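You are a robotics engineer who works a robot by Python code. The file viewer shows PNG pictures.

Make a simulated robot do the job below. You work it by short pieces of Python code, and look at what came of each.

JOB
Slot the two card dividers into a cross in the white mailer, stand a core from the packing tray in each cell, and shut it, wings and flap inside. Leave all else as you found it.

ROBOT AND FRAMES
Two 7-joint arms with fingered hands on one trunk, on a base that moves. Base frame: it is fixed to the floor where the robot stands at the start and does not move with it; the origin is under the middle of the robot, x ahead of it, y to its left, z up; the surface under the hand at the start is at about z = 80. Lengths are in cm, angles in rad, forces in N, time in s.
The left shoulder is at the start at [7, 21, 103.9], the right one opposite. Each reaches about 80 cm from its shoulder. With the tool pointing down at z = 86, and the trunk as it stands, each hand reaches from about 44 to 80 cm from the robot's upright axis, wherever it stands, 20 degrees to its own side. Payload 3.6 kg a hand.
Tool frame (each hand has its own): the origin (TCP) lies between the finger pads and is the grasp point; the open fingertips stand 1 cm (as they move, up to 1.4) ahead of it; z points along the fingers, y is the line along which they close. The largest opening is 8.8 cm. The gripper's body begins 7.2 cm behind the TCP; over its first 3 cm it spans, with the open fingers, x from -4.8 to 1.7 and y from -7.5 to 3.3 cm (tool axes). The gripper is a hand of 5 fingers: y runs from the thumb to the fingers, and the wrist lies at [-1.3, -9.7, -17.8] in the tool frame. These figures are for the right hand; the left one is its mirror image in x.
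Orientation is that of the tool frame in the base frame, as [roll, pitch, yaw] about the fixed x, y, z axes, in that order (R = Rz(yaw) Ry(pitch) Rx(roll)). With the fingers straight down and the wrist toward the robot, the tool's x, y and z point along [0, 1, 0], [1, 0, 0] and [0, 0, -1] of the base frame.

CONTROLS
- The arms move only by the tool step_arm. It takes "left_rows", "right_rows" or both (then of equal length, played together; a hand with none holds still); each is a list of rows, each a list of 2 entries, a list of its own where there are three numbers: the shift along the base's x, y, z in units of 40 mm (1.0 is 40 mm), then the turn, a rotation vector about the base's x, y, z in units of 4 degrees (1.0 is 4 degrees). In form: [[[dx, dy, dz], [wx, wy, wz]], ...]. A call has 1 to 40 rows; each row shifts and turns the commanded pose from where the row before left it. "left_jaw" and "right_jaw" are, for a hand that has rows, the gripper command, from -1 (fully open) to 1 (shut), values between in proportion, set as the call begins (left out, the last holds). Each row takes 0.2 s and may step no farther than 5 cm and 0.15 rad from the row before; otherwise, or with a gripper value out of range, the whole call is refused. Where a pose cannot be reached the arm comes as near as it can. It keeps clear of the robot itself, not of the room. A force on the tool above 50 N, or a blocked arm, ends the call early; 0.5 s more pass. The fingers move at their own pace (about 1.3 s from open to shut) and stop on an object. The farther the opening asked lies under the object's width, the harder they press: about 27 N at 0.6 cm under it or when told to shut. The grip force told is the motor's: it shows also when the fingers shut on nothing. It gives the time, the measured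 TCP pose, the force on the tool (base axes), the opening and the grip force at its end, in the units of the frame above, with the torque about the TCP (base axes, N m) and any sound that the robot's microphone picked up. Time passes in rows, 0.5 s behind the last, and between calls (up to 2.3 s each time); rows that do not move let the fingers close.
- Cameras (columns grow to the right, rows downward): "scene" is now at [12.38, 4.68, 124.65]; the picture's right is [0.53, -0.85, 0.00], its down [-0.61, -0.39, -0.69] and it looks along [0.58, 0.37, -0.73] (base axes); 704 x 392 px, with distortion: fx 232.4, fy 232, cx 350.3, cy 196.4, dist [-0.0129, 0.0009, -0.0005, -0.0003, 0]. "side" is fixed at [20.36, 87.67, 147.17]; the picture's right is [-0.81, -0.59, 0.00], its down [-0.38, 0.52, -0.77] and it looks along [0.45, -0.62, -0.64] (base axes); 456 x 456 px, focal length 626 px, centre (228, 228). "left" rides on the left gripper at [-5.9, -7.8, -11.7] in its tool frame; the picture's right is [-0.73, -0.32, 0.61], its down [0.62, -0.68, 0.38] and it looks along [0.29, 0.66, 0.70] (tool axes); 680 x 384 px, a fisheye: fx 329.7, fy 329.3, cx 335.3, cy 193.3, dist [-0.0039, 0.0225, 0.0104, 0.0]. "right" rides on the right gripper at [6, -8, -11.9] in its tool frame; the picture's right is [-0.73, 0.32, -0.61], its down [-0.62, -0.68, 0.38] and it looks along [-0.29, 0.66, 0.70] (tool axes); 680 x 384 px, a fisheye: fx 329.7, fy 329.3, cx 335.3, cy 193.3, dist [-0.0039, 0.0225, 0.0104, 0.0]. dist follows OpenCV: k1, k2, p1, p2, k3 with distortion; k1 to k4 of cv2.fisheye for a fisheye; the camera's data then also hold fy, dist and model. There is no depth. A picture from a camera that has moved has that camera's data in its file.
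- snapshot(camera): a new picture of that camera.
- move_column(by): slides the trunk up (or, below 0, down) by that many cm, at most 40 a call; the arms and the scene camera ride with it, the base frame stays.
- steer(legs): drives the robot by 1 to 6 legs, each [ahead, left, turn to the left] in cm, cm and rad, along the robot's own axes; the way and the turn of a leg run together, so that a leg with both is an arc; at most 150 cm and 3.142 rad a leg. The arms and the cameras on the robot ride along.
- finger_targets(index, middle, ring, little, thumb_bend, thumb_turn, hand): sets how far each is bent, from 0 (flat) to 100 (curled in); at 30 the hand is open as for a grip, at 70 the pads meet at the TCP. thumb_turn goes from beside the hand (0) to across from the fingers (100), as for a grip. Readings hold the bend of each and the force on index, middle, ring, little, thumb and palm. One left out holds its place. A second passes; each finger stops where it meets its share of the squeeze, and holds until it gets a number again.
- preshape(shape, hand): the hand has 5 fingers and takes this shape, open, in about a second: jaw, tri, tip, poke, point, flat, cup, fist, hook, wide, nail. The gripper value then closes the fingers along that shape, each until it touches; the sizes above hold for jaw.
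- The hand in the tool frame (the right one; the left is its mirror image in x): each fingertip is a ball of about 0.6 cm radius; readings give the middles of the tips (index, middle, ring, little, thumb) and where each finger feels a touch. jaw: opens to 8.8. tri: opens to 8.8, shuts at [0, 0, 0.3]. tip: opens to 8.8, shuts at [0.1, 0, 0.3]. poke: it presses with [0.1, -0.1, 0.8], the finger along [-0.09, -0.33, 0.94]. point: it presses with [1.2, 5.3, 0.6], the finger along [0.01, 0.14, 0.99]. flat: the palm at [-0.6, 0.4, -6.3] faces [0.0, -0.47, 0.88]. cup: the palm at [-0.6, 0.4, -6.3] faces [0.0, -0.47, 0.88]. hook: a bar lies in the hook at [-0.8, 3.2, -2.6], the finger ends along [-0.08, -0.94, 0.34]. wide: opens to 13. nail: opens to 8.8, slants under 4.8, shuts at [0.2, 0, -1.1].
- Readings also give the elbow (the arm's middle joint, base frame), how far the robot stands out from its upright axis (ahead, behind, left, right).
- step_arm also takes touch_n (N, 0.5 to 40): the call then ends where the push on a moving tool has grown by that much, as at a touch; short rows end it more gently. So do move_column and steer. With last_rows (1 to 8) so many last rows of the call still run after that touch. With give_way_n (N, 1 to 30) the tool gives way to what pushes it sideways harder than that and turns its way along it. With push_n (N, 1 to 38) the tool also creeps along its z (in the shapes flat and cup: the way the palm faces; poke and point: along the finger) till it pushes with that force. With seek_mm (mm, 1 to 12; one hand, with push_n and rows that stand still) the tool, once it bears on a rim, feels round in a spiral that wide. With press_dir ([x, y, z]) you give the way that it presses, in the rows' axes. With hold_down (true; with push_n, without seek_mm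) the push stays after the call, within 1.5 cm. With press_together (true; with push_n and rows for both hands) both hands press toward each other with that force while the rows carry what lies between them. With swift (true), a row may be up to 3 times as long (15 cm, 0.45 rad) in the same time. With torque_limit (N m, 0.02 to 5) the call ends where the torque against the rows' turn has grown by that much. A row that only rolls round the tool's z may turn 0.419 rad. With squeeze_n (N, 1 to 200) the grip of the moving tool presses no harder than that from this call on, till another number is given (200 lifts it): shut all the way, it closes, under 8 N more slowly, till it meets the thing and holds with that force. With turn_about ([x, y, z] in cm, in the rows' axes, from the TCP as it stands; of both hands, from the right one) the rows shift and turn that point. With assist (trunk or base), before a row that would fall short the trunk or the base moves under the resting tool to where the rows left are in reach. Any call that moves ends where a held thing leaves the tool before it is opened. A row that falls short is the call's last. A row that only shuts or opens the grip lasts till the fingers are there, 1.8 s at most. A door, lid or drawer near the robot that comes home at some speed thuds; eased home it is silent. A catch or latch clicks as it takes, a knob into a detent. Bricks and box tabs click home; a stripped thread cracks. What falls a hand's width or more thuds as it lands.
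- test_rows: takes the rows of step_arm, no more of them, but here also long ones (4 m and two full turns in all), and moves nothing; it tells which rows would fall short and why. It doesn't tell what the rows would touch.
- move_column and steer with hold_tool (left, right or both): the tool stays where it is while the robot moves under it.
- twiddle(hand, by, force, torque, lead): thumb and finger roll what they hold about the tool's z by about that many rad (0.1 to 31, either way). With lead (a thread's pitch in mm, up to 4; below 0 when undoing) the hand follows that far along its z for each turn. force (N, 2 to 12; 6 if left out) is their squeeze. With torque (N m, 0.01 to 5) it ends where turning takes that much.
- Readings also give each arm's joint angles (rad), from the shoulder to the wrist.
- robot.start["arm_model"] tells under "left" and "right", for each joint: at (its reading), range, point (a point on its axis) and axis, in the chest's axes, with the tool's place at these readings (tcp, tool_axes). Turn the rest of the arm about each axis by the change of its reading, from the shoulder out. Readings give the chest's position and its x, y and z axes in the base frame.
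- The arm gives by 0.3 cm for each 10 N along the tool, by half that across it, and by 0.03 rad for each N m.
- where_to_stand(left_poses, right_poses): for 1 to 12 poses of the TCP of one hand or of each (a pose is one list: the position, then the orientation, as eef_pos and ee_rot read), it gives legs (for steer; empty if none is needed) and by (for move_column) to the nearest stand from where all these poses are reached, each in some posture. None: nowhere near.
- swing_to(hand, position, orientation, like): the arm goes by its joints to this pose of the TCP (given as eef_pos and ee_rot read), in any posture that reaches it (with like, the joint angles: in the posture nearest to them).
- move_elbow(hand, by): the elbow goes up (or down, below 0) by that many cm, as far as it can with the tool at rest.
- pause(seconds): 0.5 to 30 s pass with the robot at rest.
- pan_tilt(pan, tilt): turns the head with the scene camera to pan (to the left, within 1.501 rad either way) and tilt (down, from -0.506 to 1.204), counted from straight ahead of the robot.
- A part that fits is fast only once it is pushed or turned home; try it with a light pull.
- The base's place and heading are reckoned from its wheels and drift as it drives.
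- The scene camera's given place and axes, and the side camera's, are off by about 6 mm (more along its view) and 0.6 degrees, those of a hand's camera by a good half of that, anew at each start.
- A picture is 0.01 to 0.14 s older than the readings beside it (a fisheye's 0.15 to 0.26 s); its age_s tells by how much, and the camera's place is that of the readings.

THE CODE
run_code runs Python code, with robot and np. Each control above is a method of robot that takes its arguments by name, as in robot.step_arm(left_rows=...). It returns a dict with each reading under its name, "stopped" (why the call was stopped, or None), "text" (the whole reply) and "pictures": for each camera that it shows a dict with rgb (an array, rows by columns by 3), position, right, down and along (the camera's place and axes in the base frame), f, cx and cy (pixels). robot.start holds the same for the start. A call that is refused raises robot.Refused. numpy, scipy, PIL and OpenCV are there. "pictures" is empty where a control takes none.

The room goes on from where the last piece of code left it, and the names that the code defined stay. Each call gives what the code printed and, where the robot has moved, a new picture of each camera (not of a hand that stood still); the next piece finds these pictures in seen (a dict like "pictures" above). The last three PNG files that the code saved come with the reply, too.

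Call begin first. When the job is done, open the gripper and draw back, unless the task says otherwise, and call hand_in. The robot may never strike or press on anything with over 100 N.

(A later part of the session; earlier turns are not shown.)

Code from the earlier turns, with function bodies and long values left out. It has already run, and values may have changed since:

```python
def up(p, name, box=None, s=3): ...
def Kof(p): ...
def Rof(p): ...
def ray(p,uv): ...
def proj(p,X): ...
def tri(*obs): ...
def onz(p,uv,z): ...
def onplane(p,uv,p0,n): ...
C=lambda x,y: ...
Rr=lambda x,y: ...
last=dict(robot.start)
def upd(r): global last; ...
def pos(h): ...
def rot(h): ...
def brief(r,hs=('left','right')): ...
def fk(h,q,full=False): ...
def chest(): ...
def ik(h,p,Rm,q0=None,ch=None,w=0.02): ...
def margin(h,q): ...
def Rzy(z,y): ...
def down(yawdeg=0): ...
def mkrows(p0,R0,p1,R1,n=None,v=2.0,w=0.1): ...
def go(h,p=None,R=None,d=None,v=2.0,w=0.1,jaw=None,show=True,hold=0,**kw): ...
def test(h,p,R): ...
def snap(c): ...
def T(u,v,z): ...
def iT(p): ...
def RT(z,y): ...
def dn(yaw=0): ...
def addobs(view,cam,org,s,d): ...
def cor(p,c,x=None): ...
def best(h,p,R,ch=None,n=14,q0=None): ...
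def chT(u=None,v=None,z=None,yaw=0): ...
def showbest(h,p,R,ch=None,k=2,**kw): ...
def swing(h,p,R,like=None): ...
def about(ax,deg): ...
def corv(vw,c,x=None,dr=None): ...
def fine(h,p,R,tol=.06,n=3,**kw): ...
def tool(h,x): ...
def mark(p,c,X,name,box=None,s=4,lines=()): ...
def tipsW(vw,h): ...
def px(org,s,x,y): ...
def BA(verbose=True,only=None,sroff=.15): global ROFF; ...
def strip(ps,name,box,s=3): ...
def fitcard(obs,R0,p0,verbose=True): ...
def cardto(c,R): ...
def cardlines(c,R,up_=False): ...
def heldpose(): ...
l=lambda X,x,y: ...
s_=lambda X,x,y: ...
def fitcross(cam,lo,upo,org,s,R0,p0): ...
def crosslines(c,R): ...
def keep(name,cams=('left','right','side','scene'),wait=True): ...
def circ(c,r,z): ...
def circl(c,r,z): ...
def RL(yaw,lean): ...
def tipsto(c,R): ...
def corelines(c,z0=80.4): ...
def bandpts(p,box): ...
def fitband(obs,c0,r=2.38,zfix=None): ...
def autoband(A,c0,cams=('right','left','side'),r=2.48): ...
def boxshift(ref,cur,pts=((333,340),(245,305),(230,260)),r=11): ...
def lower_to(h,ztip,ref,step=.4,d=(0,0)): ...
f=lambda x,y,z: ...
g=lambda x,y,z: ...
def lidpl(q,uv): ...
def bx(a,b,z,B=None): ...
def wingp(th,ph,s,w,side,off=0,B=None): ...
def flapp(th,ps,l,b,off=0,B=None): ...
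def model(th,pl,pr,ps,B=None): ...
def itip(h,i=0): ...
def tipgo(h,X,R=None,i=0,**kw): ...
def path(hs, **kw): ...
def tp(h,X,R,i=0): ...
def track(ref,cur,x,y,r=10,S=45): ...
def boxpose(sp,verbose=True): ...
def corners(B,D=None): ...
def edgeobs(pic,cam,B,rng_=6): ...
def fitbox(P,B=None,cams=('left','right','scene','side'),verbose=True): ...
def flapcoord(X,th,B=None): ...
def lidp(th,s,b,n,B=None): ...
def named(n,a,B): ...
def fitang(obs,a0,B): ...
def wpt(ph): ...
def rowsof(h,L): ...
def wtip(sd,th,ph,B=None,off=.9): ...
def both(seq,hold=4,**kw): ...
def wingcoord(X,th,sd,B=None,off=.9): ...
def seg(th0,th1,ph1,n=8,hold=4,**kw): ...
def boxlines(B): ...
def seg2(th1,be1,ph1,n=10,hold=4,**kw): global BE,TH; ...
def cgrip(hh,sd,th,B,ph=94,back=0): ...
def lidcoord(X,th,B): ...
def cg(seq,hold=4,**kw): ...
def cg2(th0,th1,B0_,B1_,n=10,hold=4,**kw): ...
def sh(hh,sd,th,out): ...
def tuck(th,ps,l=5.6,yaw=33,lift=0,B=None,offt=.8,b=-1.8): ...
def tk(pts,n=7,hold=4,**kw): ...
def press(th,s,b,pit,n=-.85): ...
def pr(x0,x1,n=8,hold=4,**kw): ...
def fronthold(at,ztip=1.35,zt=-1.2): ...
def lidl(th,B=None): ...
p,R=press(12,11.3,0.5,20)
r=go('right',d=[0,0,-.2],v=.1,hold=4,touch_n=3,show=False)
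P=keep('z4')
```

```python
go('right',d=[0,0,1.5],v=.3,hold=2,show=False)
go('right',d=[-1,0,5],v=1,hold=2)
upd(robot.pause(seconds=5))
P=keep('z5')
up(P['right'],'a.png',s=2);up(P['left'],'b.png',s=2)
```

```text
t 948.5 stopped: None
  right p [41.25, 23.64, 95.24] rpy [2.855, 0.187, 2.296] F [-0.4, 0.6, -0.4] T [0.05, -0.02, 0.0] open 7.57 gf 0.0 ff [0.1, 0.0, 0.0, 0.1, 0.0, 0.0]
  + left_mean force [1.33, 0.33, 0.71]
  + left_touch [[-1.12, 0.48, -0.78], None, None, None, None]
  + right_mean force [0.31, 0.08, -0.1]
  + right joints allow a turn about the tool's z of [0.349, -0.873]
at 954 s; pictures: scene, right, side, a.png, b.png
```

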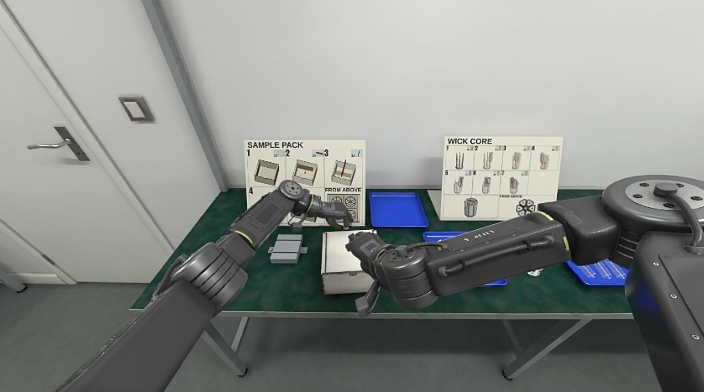

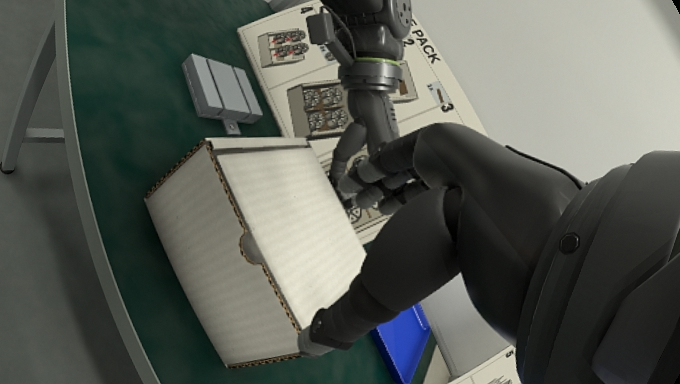

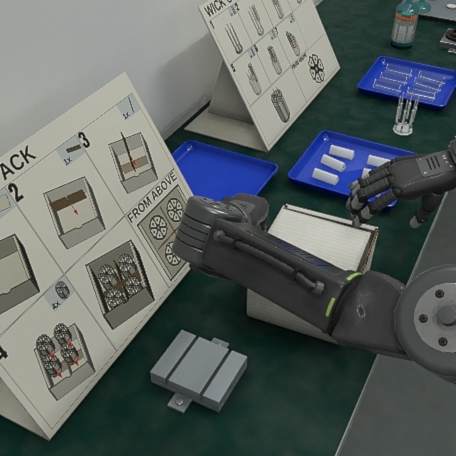

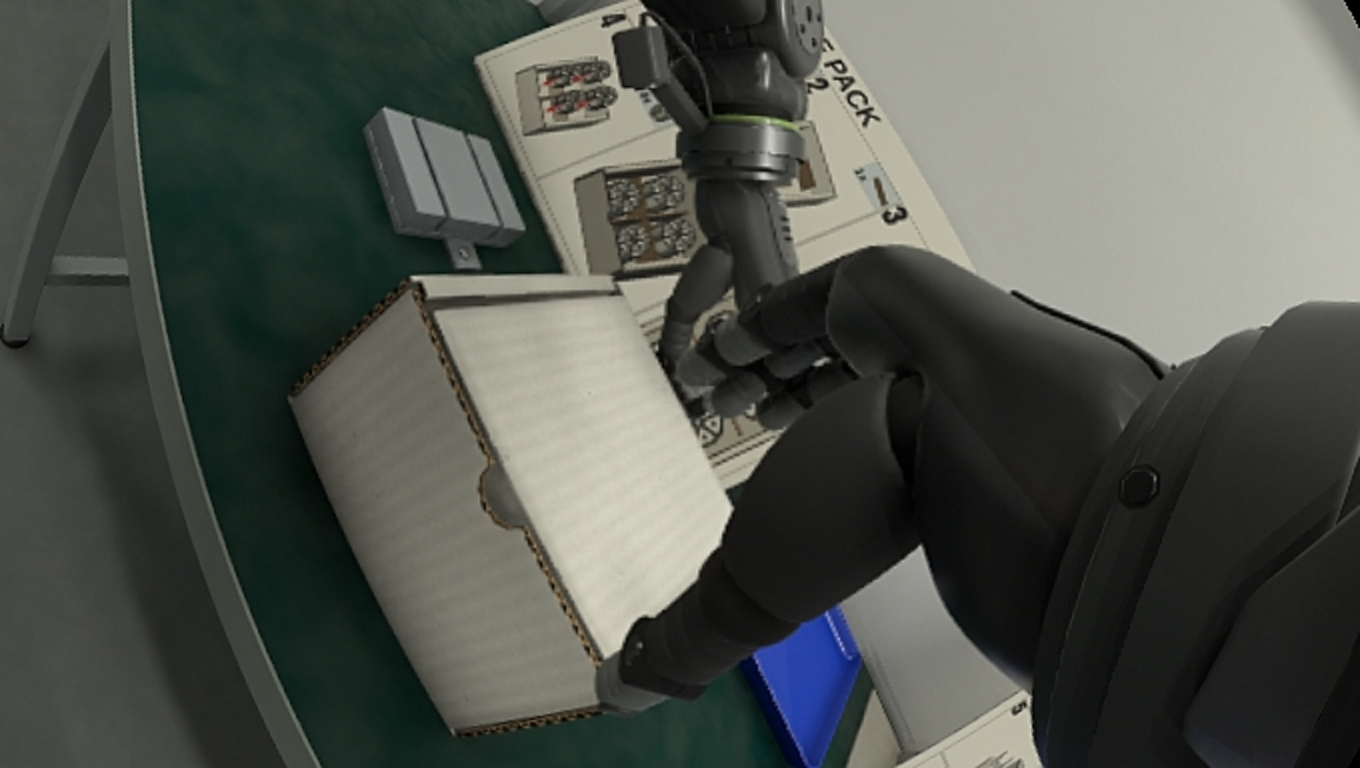

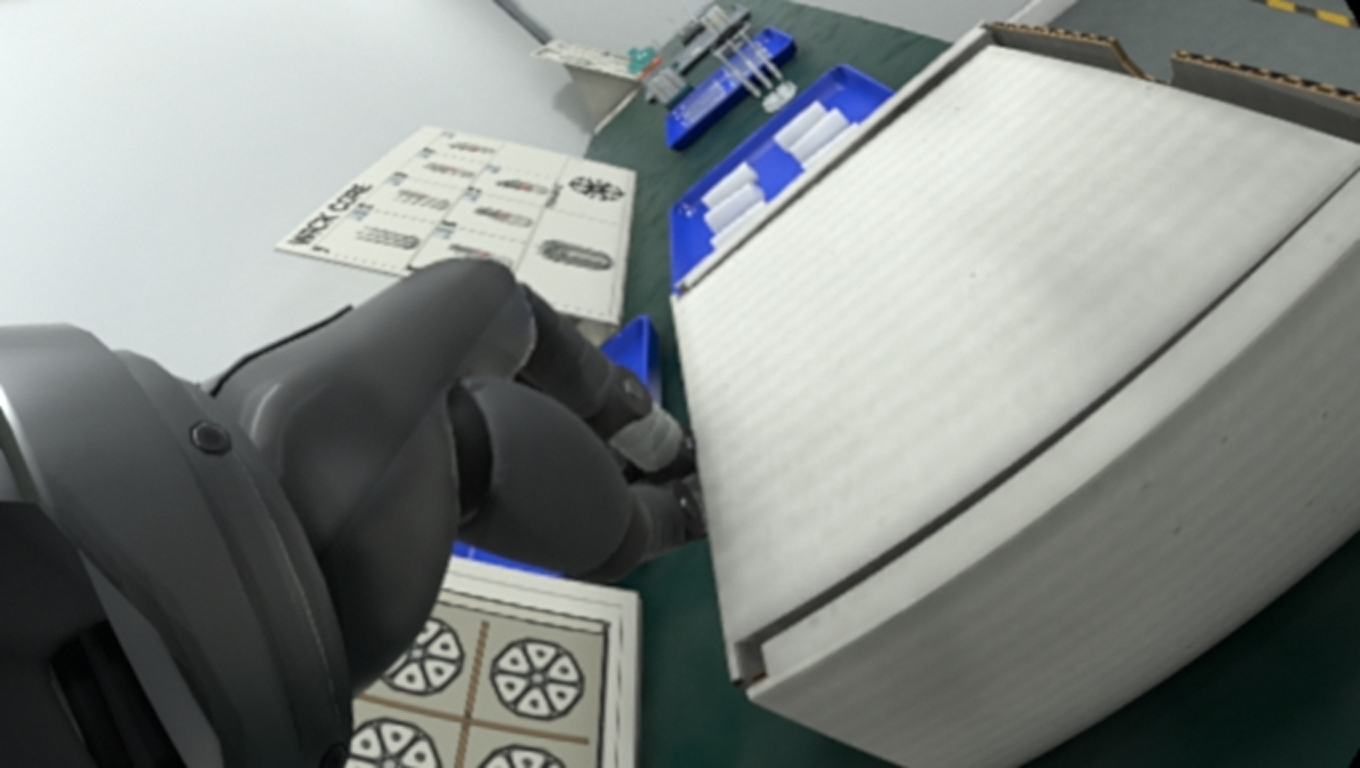

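```python
d=T(.8,0.3,0)-T(0,0,0)
go('left',d=d,v=.2,hold=3)
upd(robot.pause(seconds=3))
print(iT(itip('left',0)),last['left_finger forces'])
P=keep('z6')
up(P['right'],'a.png',s=2);up(P['left'],'b.png',s=2)
```

```text
t 955.6 stopped: None
  left p [58.23, 31.09, 88.39] rpy [2.793, -0.011, 0.279] F [-0.1, -0.9, 0.5] T [-0.03, 0.03, 0.03] open 0.0 gf 10.1 ff [0.0, 0.0, 0.1, 0.0, 0.0, 0.0]
  + left_mean force [0.12, 0.31, -0.43]
  + right_mean force [-0.29, -0.13, 0.15]
  + left joints allow a turn about the tool's z of [0.0, -2.793]
[62.24 20.14 88.21] [0.1, 0.0, 0.0, 0.0, 0.0, 0.1]
at 959 s; pictures: scene, left, side, a.png, b.png
```

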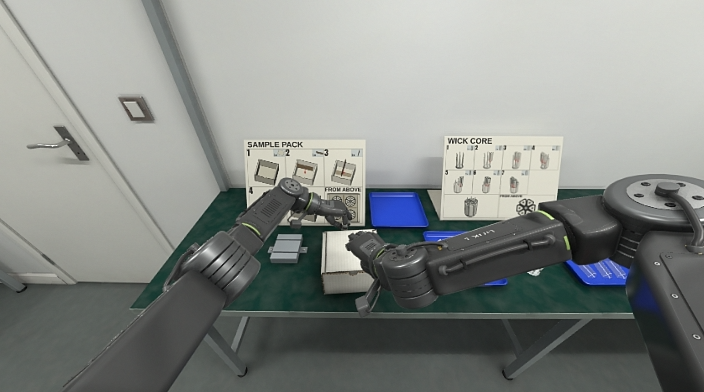

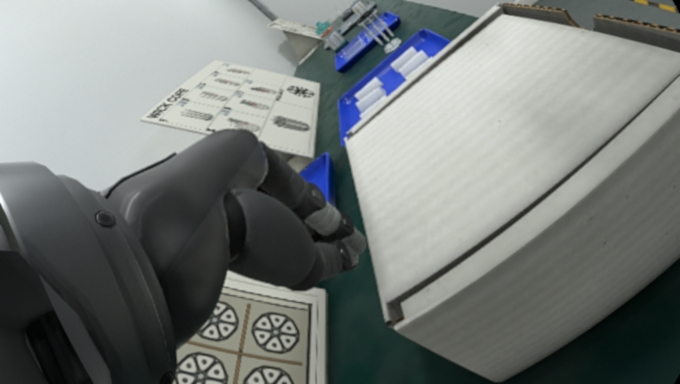

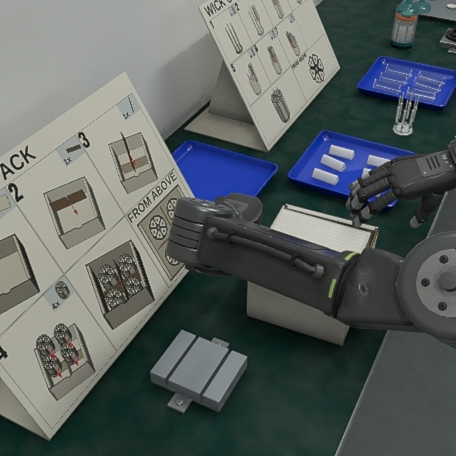

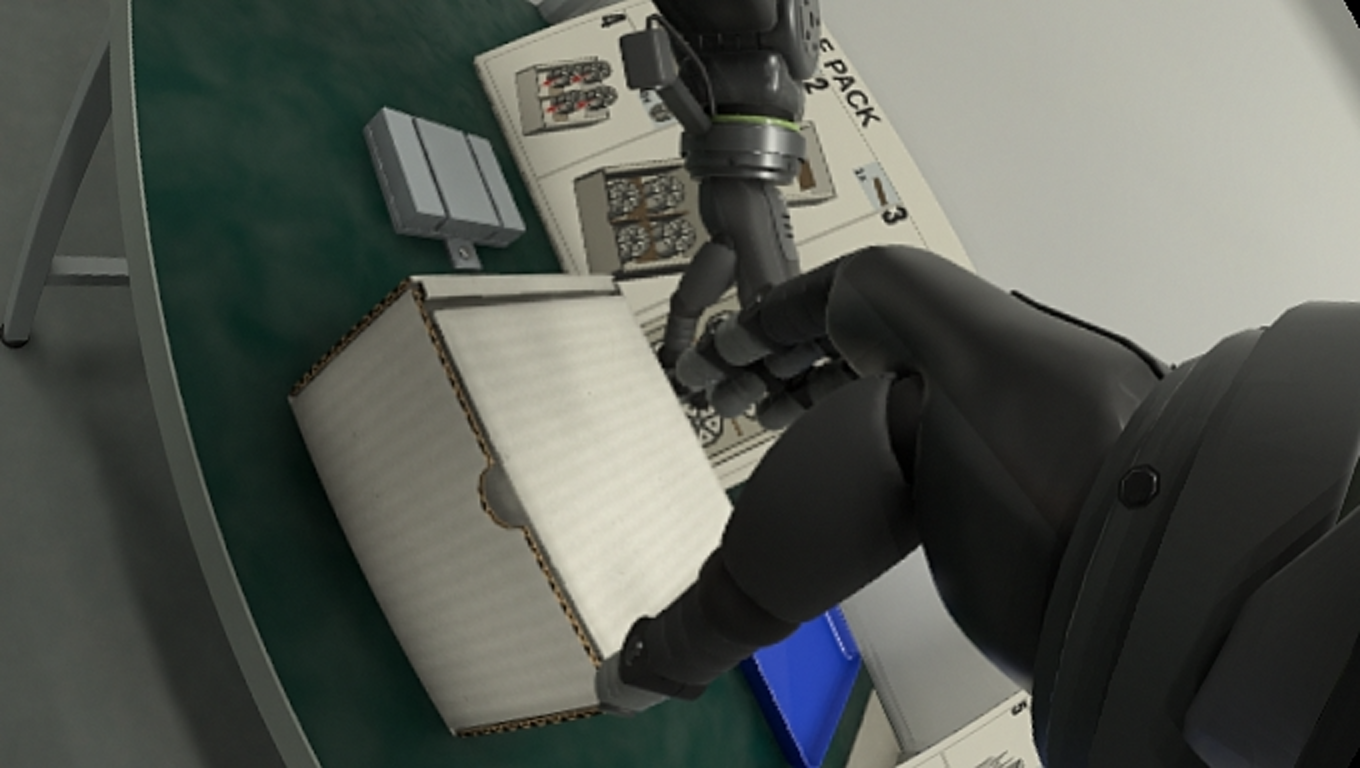

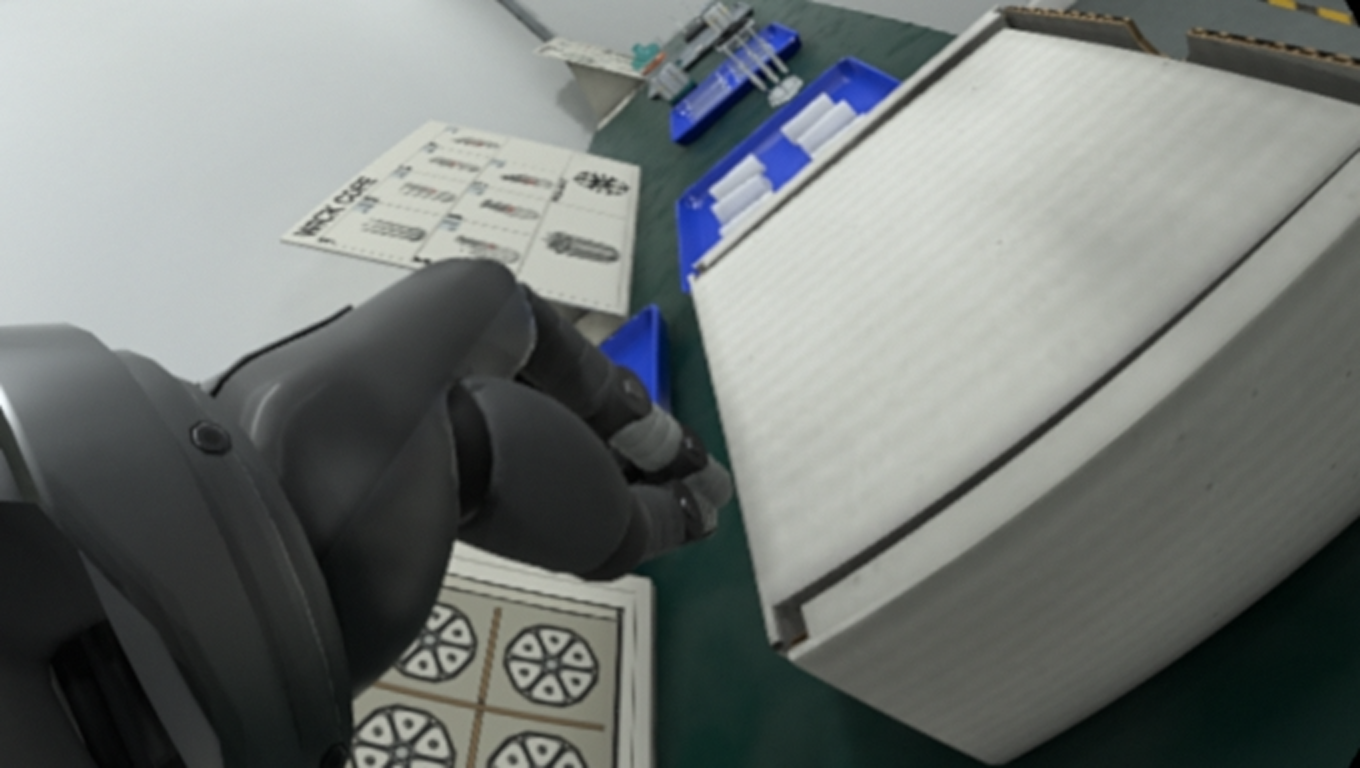

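```python
go('left',d=[0,0,4],v=.7,hold=1,touch_n=5)
go('left',d=T(-6,4,8)-T(0,0,0),v=1.5,hold=1)
print(iT(pos('left')))
go('right',T(48,5,105),dn(20),v=1.5,w=.07,hold=2)
go('left',T(54,34,104),dn(-60),v=1.5,w=.07,hold=2)
P=keep('z7')
up(P['scene'],'a.png',box=(290,200,420,320),s=7);up(P['side'],'b.png',box=(220,170,420,370),s=5);up(P['left'],'c.png',s=2)
```

```text
t 961.2 stopped: None
  left p [58.31, 31.15, 92.25] rpy [2.793, -0.011, 0.279] F [-0.2, -0.6, 0.4] T [-0.02, 0.04, -0.03] open 0.0 gf 10.4 ff [0.0, 0.1, 0.0, 0.0, 0.0, 0.1]
  + left joints allow a turn about the tool's z of [0.0, -2.793]
t 964.1 stopped: None
  left p [51.41, 34.01, 100.36] rpy [2.793, -0.011, 0.279] F [1.0, 0.3, 0.3] T [0.02, -0.01, 0.02] open 0.0 gf 9.7 ff [0.0, 0.0, 0.1, 0.0, 0.0, 0.0]
  + left joints allow a turn about the tool's z of [0.349, -3.142]
[ 56.53  24.57 100.36]
t 967.0 stopped: None
  right p [46.64, 13.37, 104.88] rpy [3.135, 0.005, 2.095] F [-0.6, -0.1, -0.5] T [0.01, 0.01, 0.03] open 7.57 gf 0.1 ff [0.0, 0.0, 0.0, 0.1, 0.0, 0.0]
  + left_mean force [-0.17, -0.18, -0.01]
  + right_mean force [-0.09, 0.09, -0.32]
  + right joints allow a turn about the tool's z of [1.745, -1.745]
t 969.6 stopped: None
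  left p [47.34, 42.9, 104.05] rpy [3.137, 0.002, 0.702] F [0.5, 0.2, 0.4] T [0.0, 0.0, 0.01] open 0.0 gf 10.0 ff [0.0, 0.1, 0.1, 0.0, 0.0, 0.1]
  + left_mean force [0.23, 0.22, 0.0]
  + right_mean force [0.1, -0.03, 0.26]
  + left joints allow a turn about the tool's z of [0.698, -2.443]
at 970 s; pictures: scene, right, left, side, a.png, b.png, c.png
```

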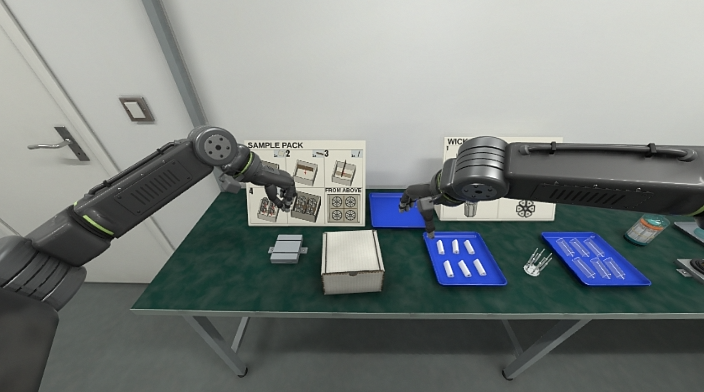

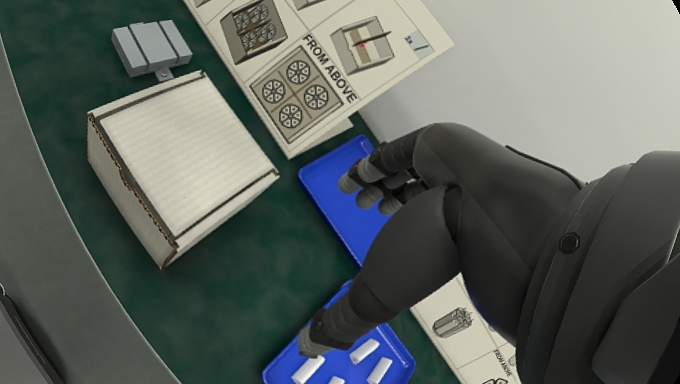

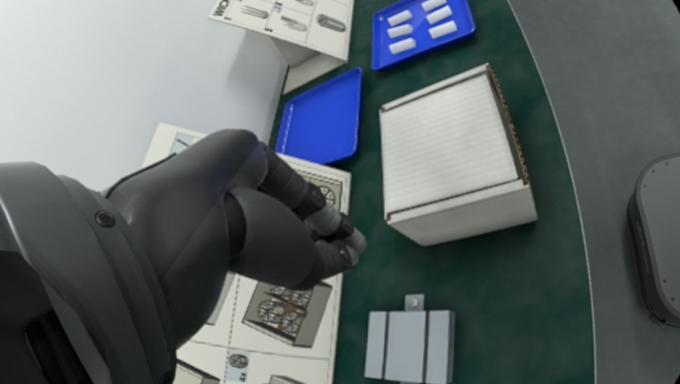

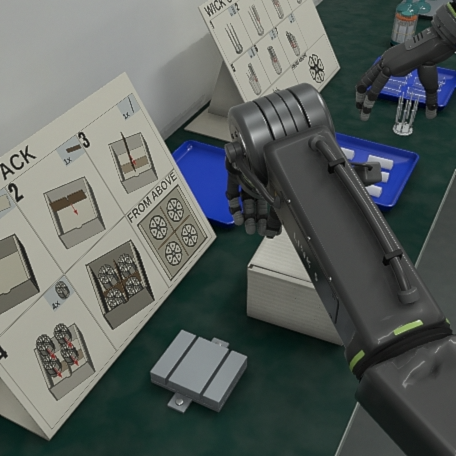

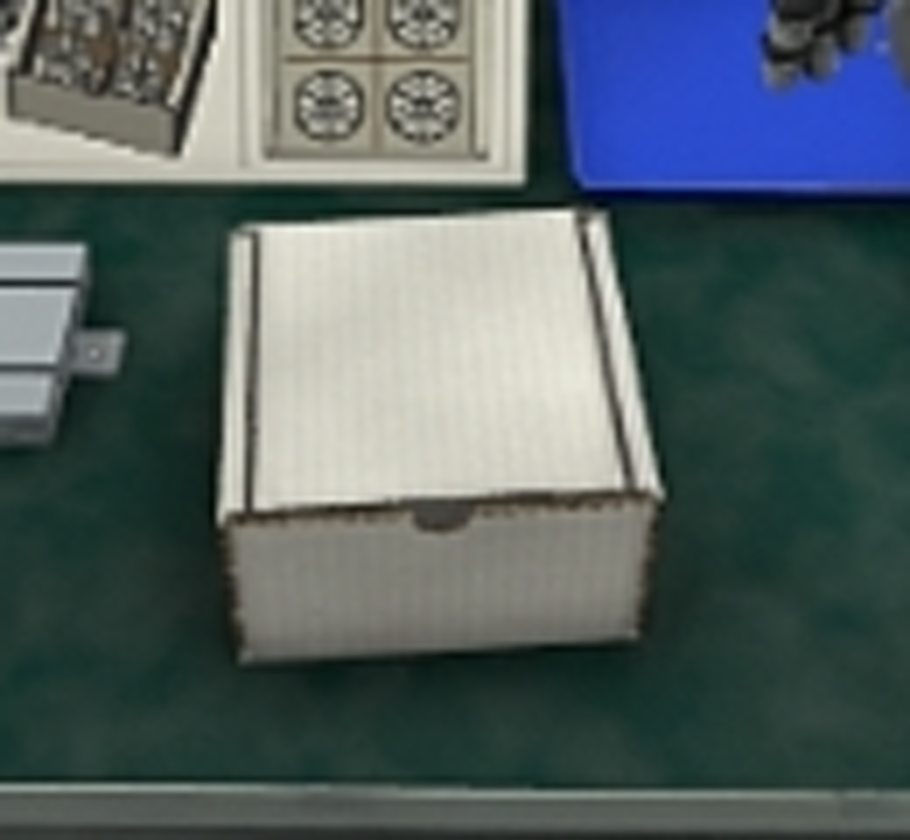

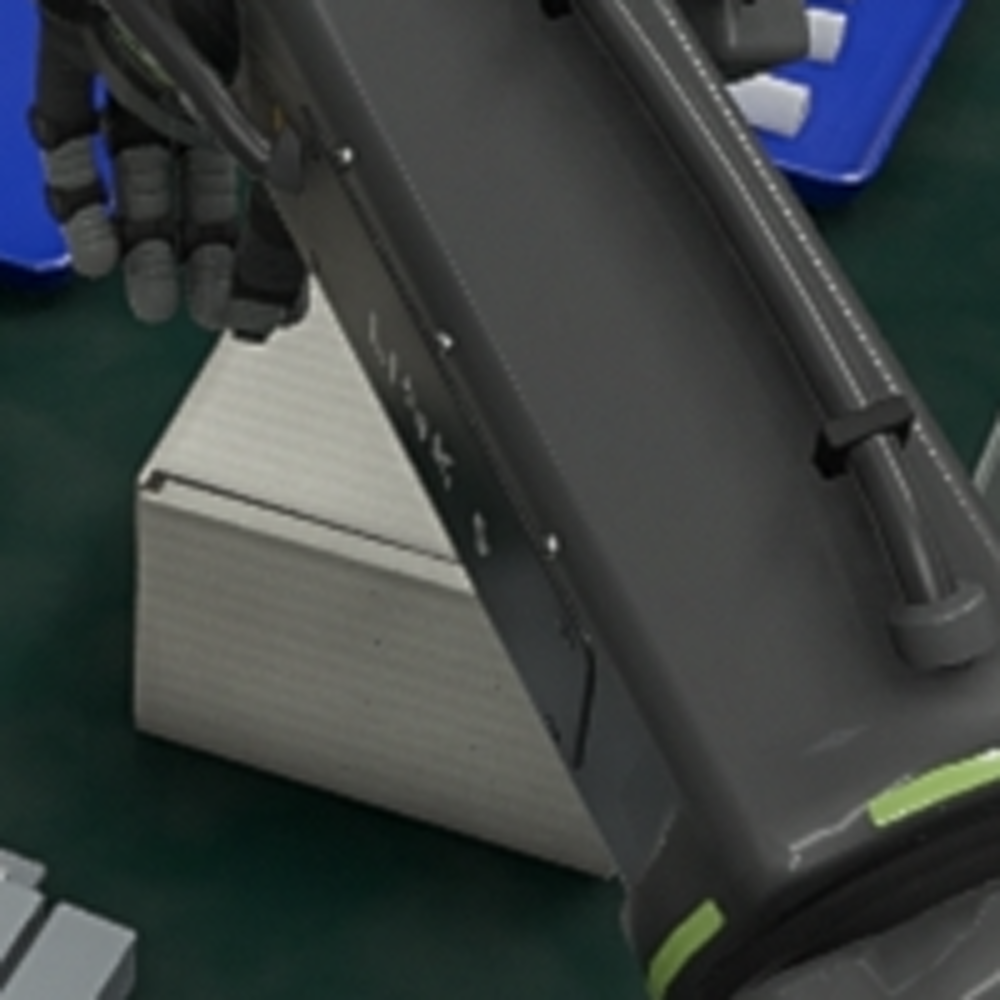

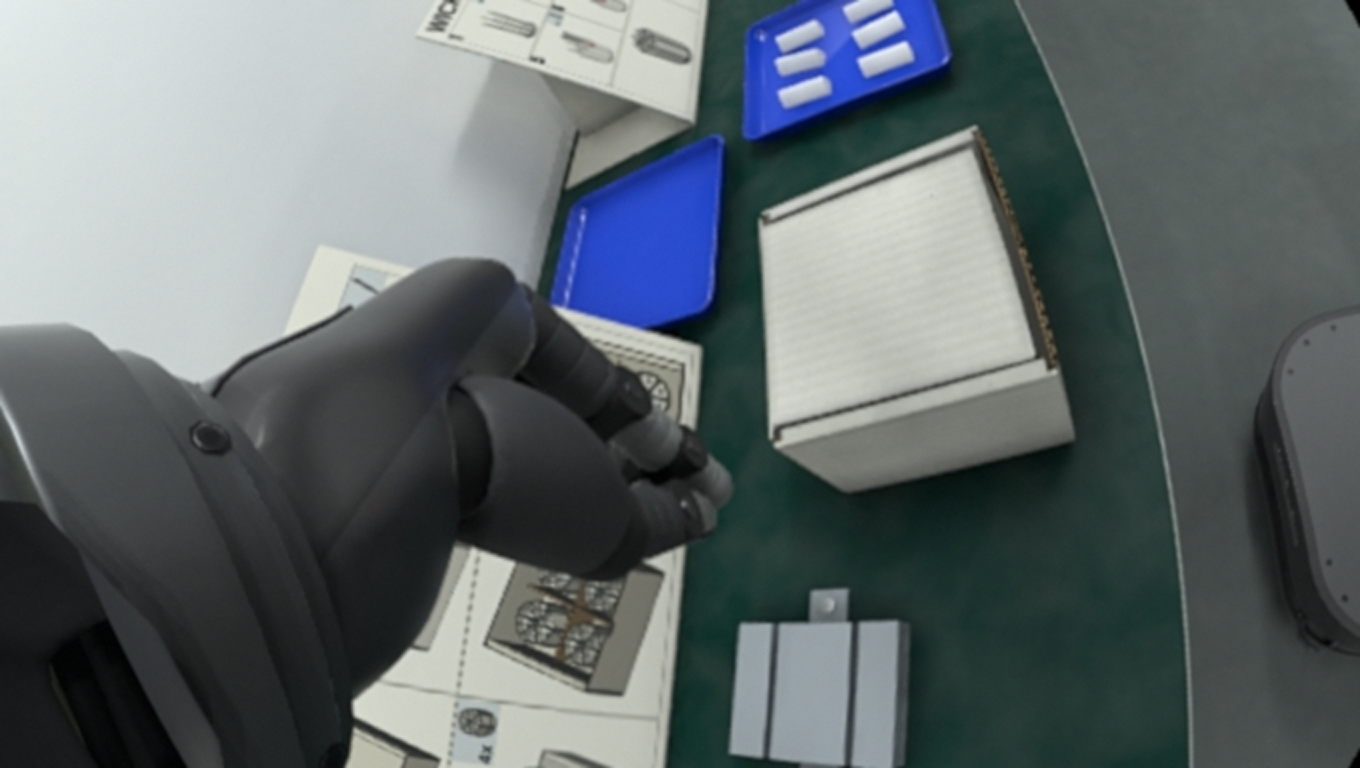

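```python
up(P['right'],'c.png',box=(70,55,300,285),s=5)
upd(robot.preshape(shape='jaw',hand='right'))
go('right',d=[0,0,1],jaw=-1,hold=6,show=False)
go('left',T(44,47,104),dn(-50),v=1.5,w=.07,jaw=-1,hold=4)
upd(robot.pause(seconds=30))
P=keep('z8')
s0=robot.start['pictures']['side']['rgb']
up(np.hstack([s0,P['side']['rgb']]),'a.png',s=2)
bl=(s0.astype(float)*.5+P['side']['rgb']*.5).astype(np.uint8)
up(bl,'b.png',s=2.5)
print(last['left_opening'],last['right_opening'])
```

```text
t 976.2 stopped: None
  left p [35.11, 53.86, 103.89] rpy [-3.139, -0.001, 0.87] F [-0.4, -0.3, 0.3] T [-0.02, -0.01, -0.02] open 8.15 gf 0.0 ff [0.0, 0.0, 0.0, 0.0, 0.0, 0.0]
  + left_mean force [-0.59, 0.23, -0.14]
  + right_mean force [0.09, -0.08, -0.04]
  + left joints allow a turn about the tool's z of [0.698, -1.047]
8.16 8.2
at 1010 s; pictures: scene, right, left, side, c.png, a.png, b.png
```

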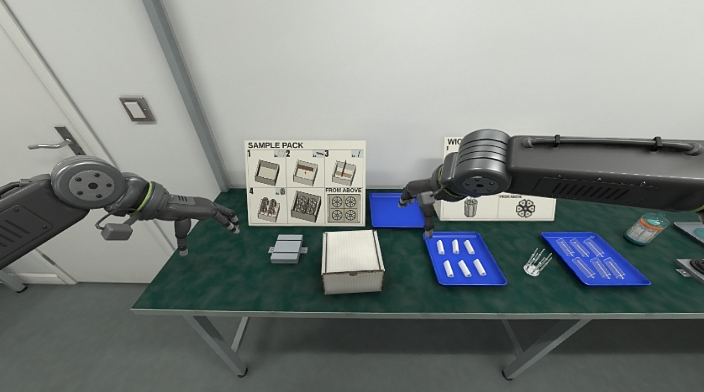

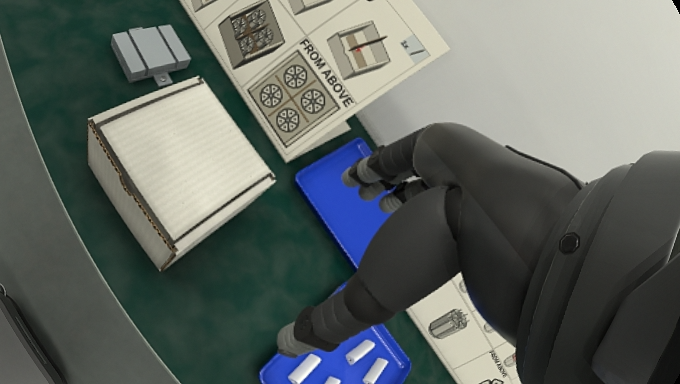

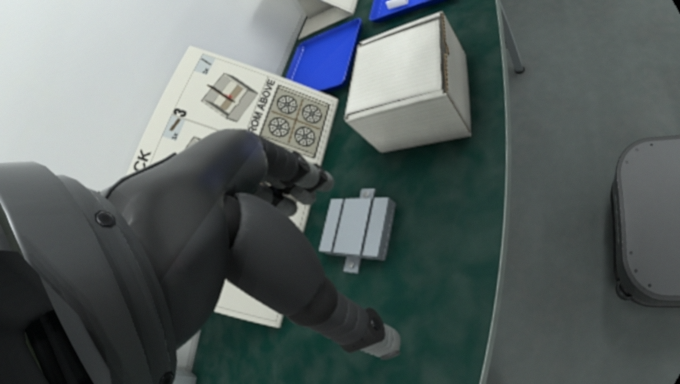

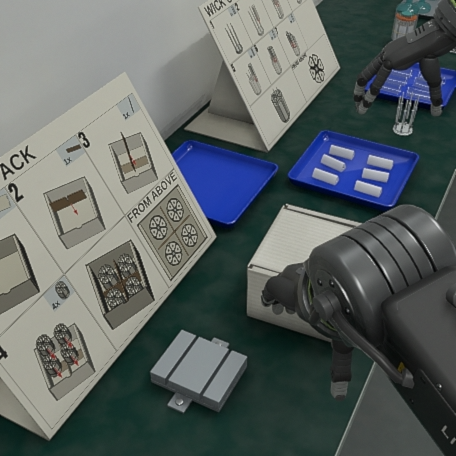

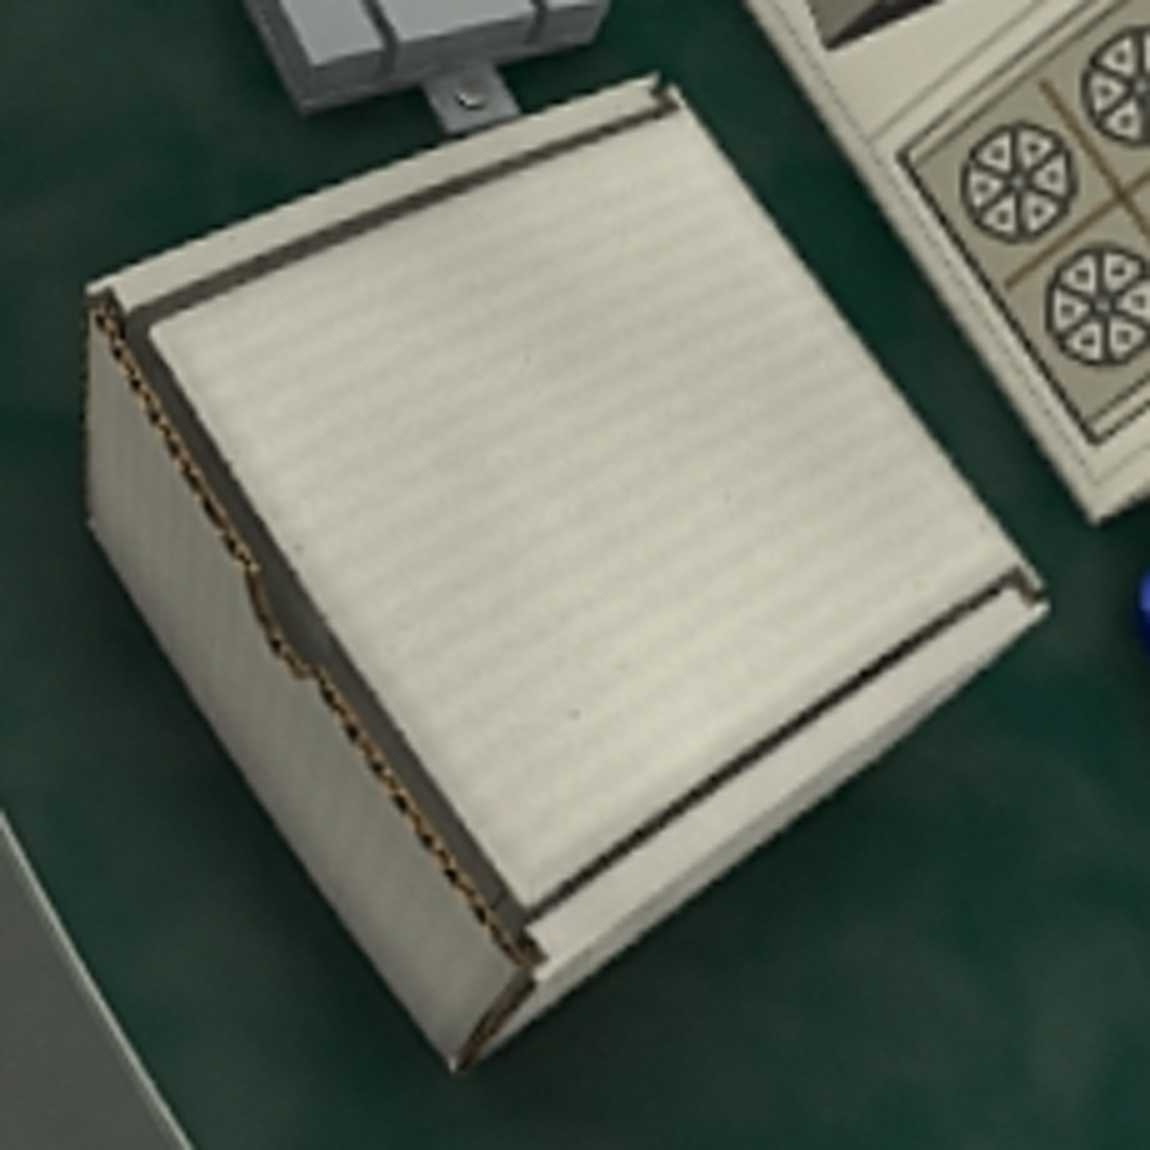

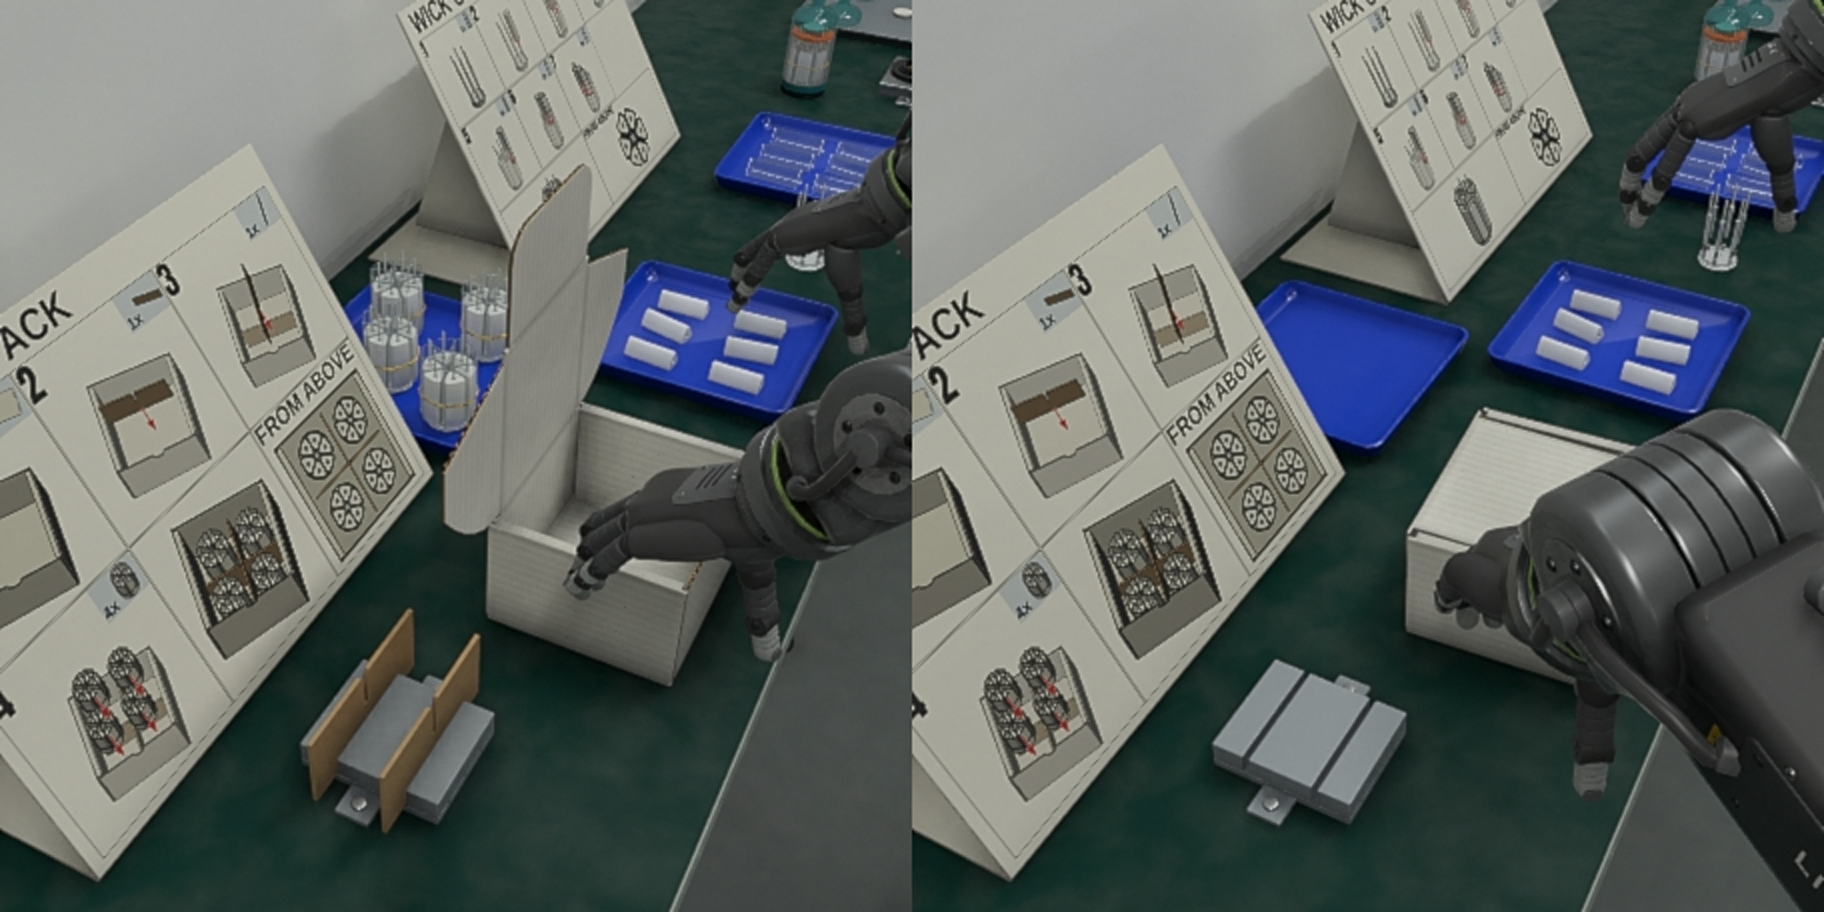

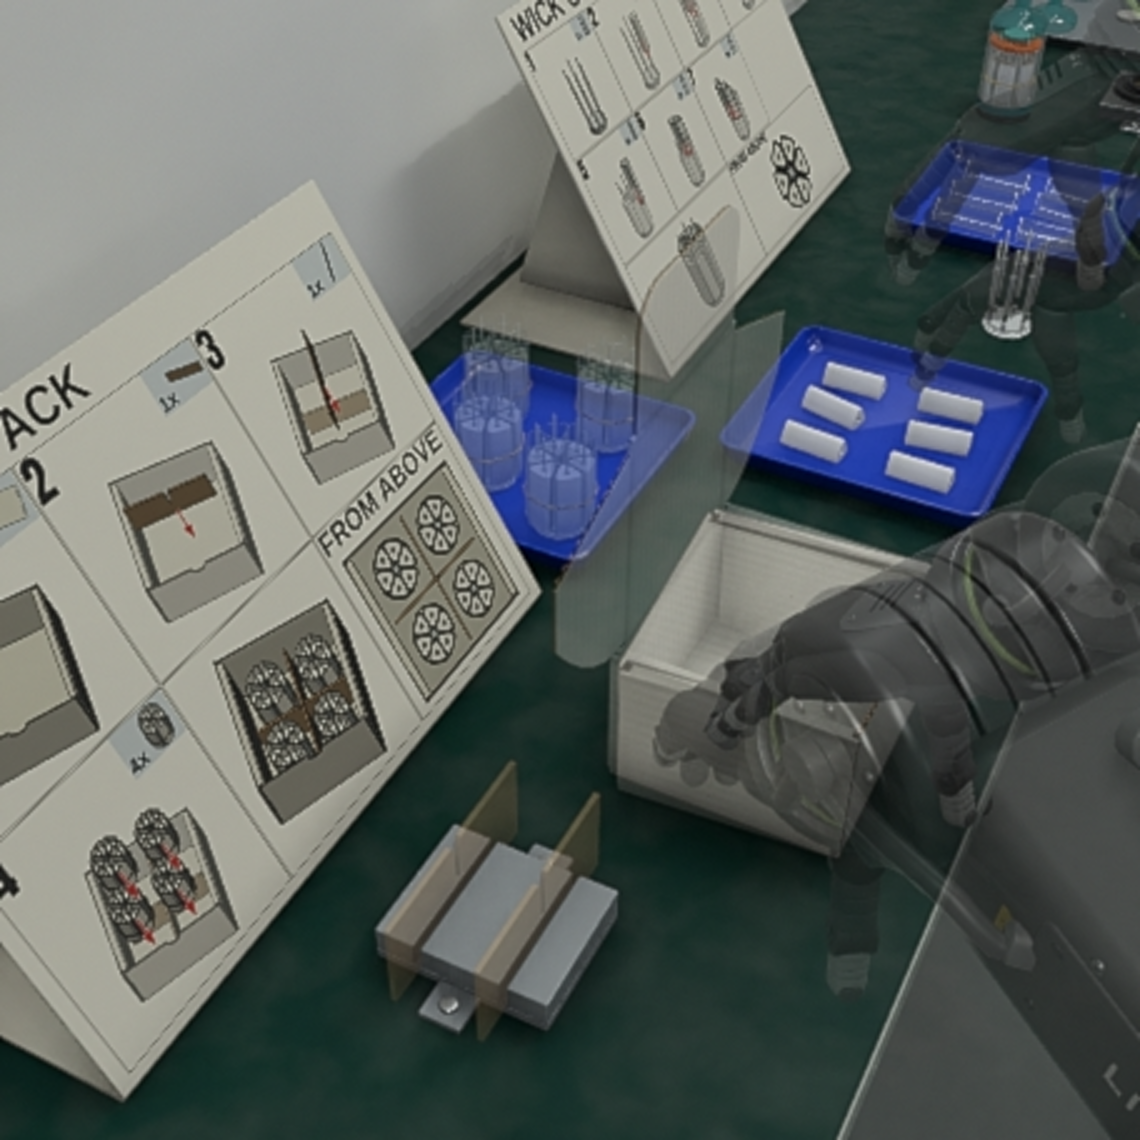

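```python
A=P
upd(robot.pause(seconds=30))
P=keep('z9')
b=(70,60,300,285)
cr=lambda p,b:p['rgb'][b[1]:b[3],b[0]:b[2]]
up(np.hstack([cr(A['right'],b),cr(P['right'],b)]),'a.png',s=3.5)
b=(330,0,490,165)
up(np.hstack([cr(A['left'],b),cr(P['left'],b)]),'b.png',s=5)
print(fitbox(P,cams=('left','right','scene')))
print(last['left_mean force'],last['right_mean force'],iT(pos('left')),iT(pos('right')))
```

```text
box {'u': 60.3, 'v': 18.8, 'yaw': 3.49} n 224 rms 1.11
{'u': 60.3, 'v': 18.8, 'yaw': 3.49}
[0.0, 0.23, 0.14] [-0.35, -0.24, -0.58] [ 43.95  46.93 103.89] [ 48.16   5.16 105.95]
at 1045 s; pictures: scene, side, a.png, b.png
```

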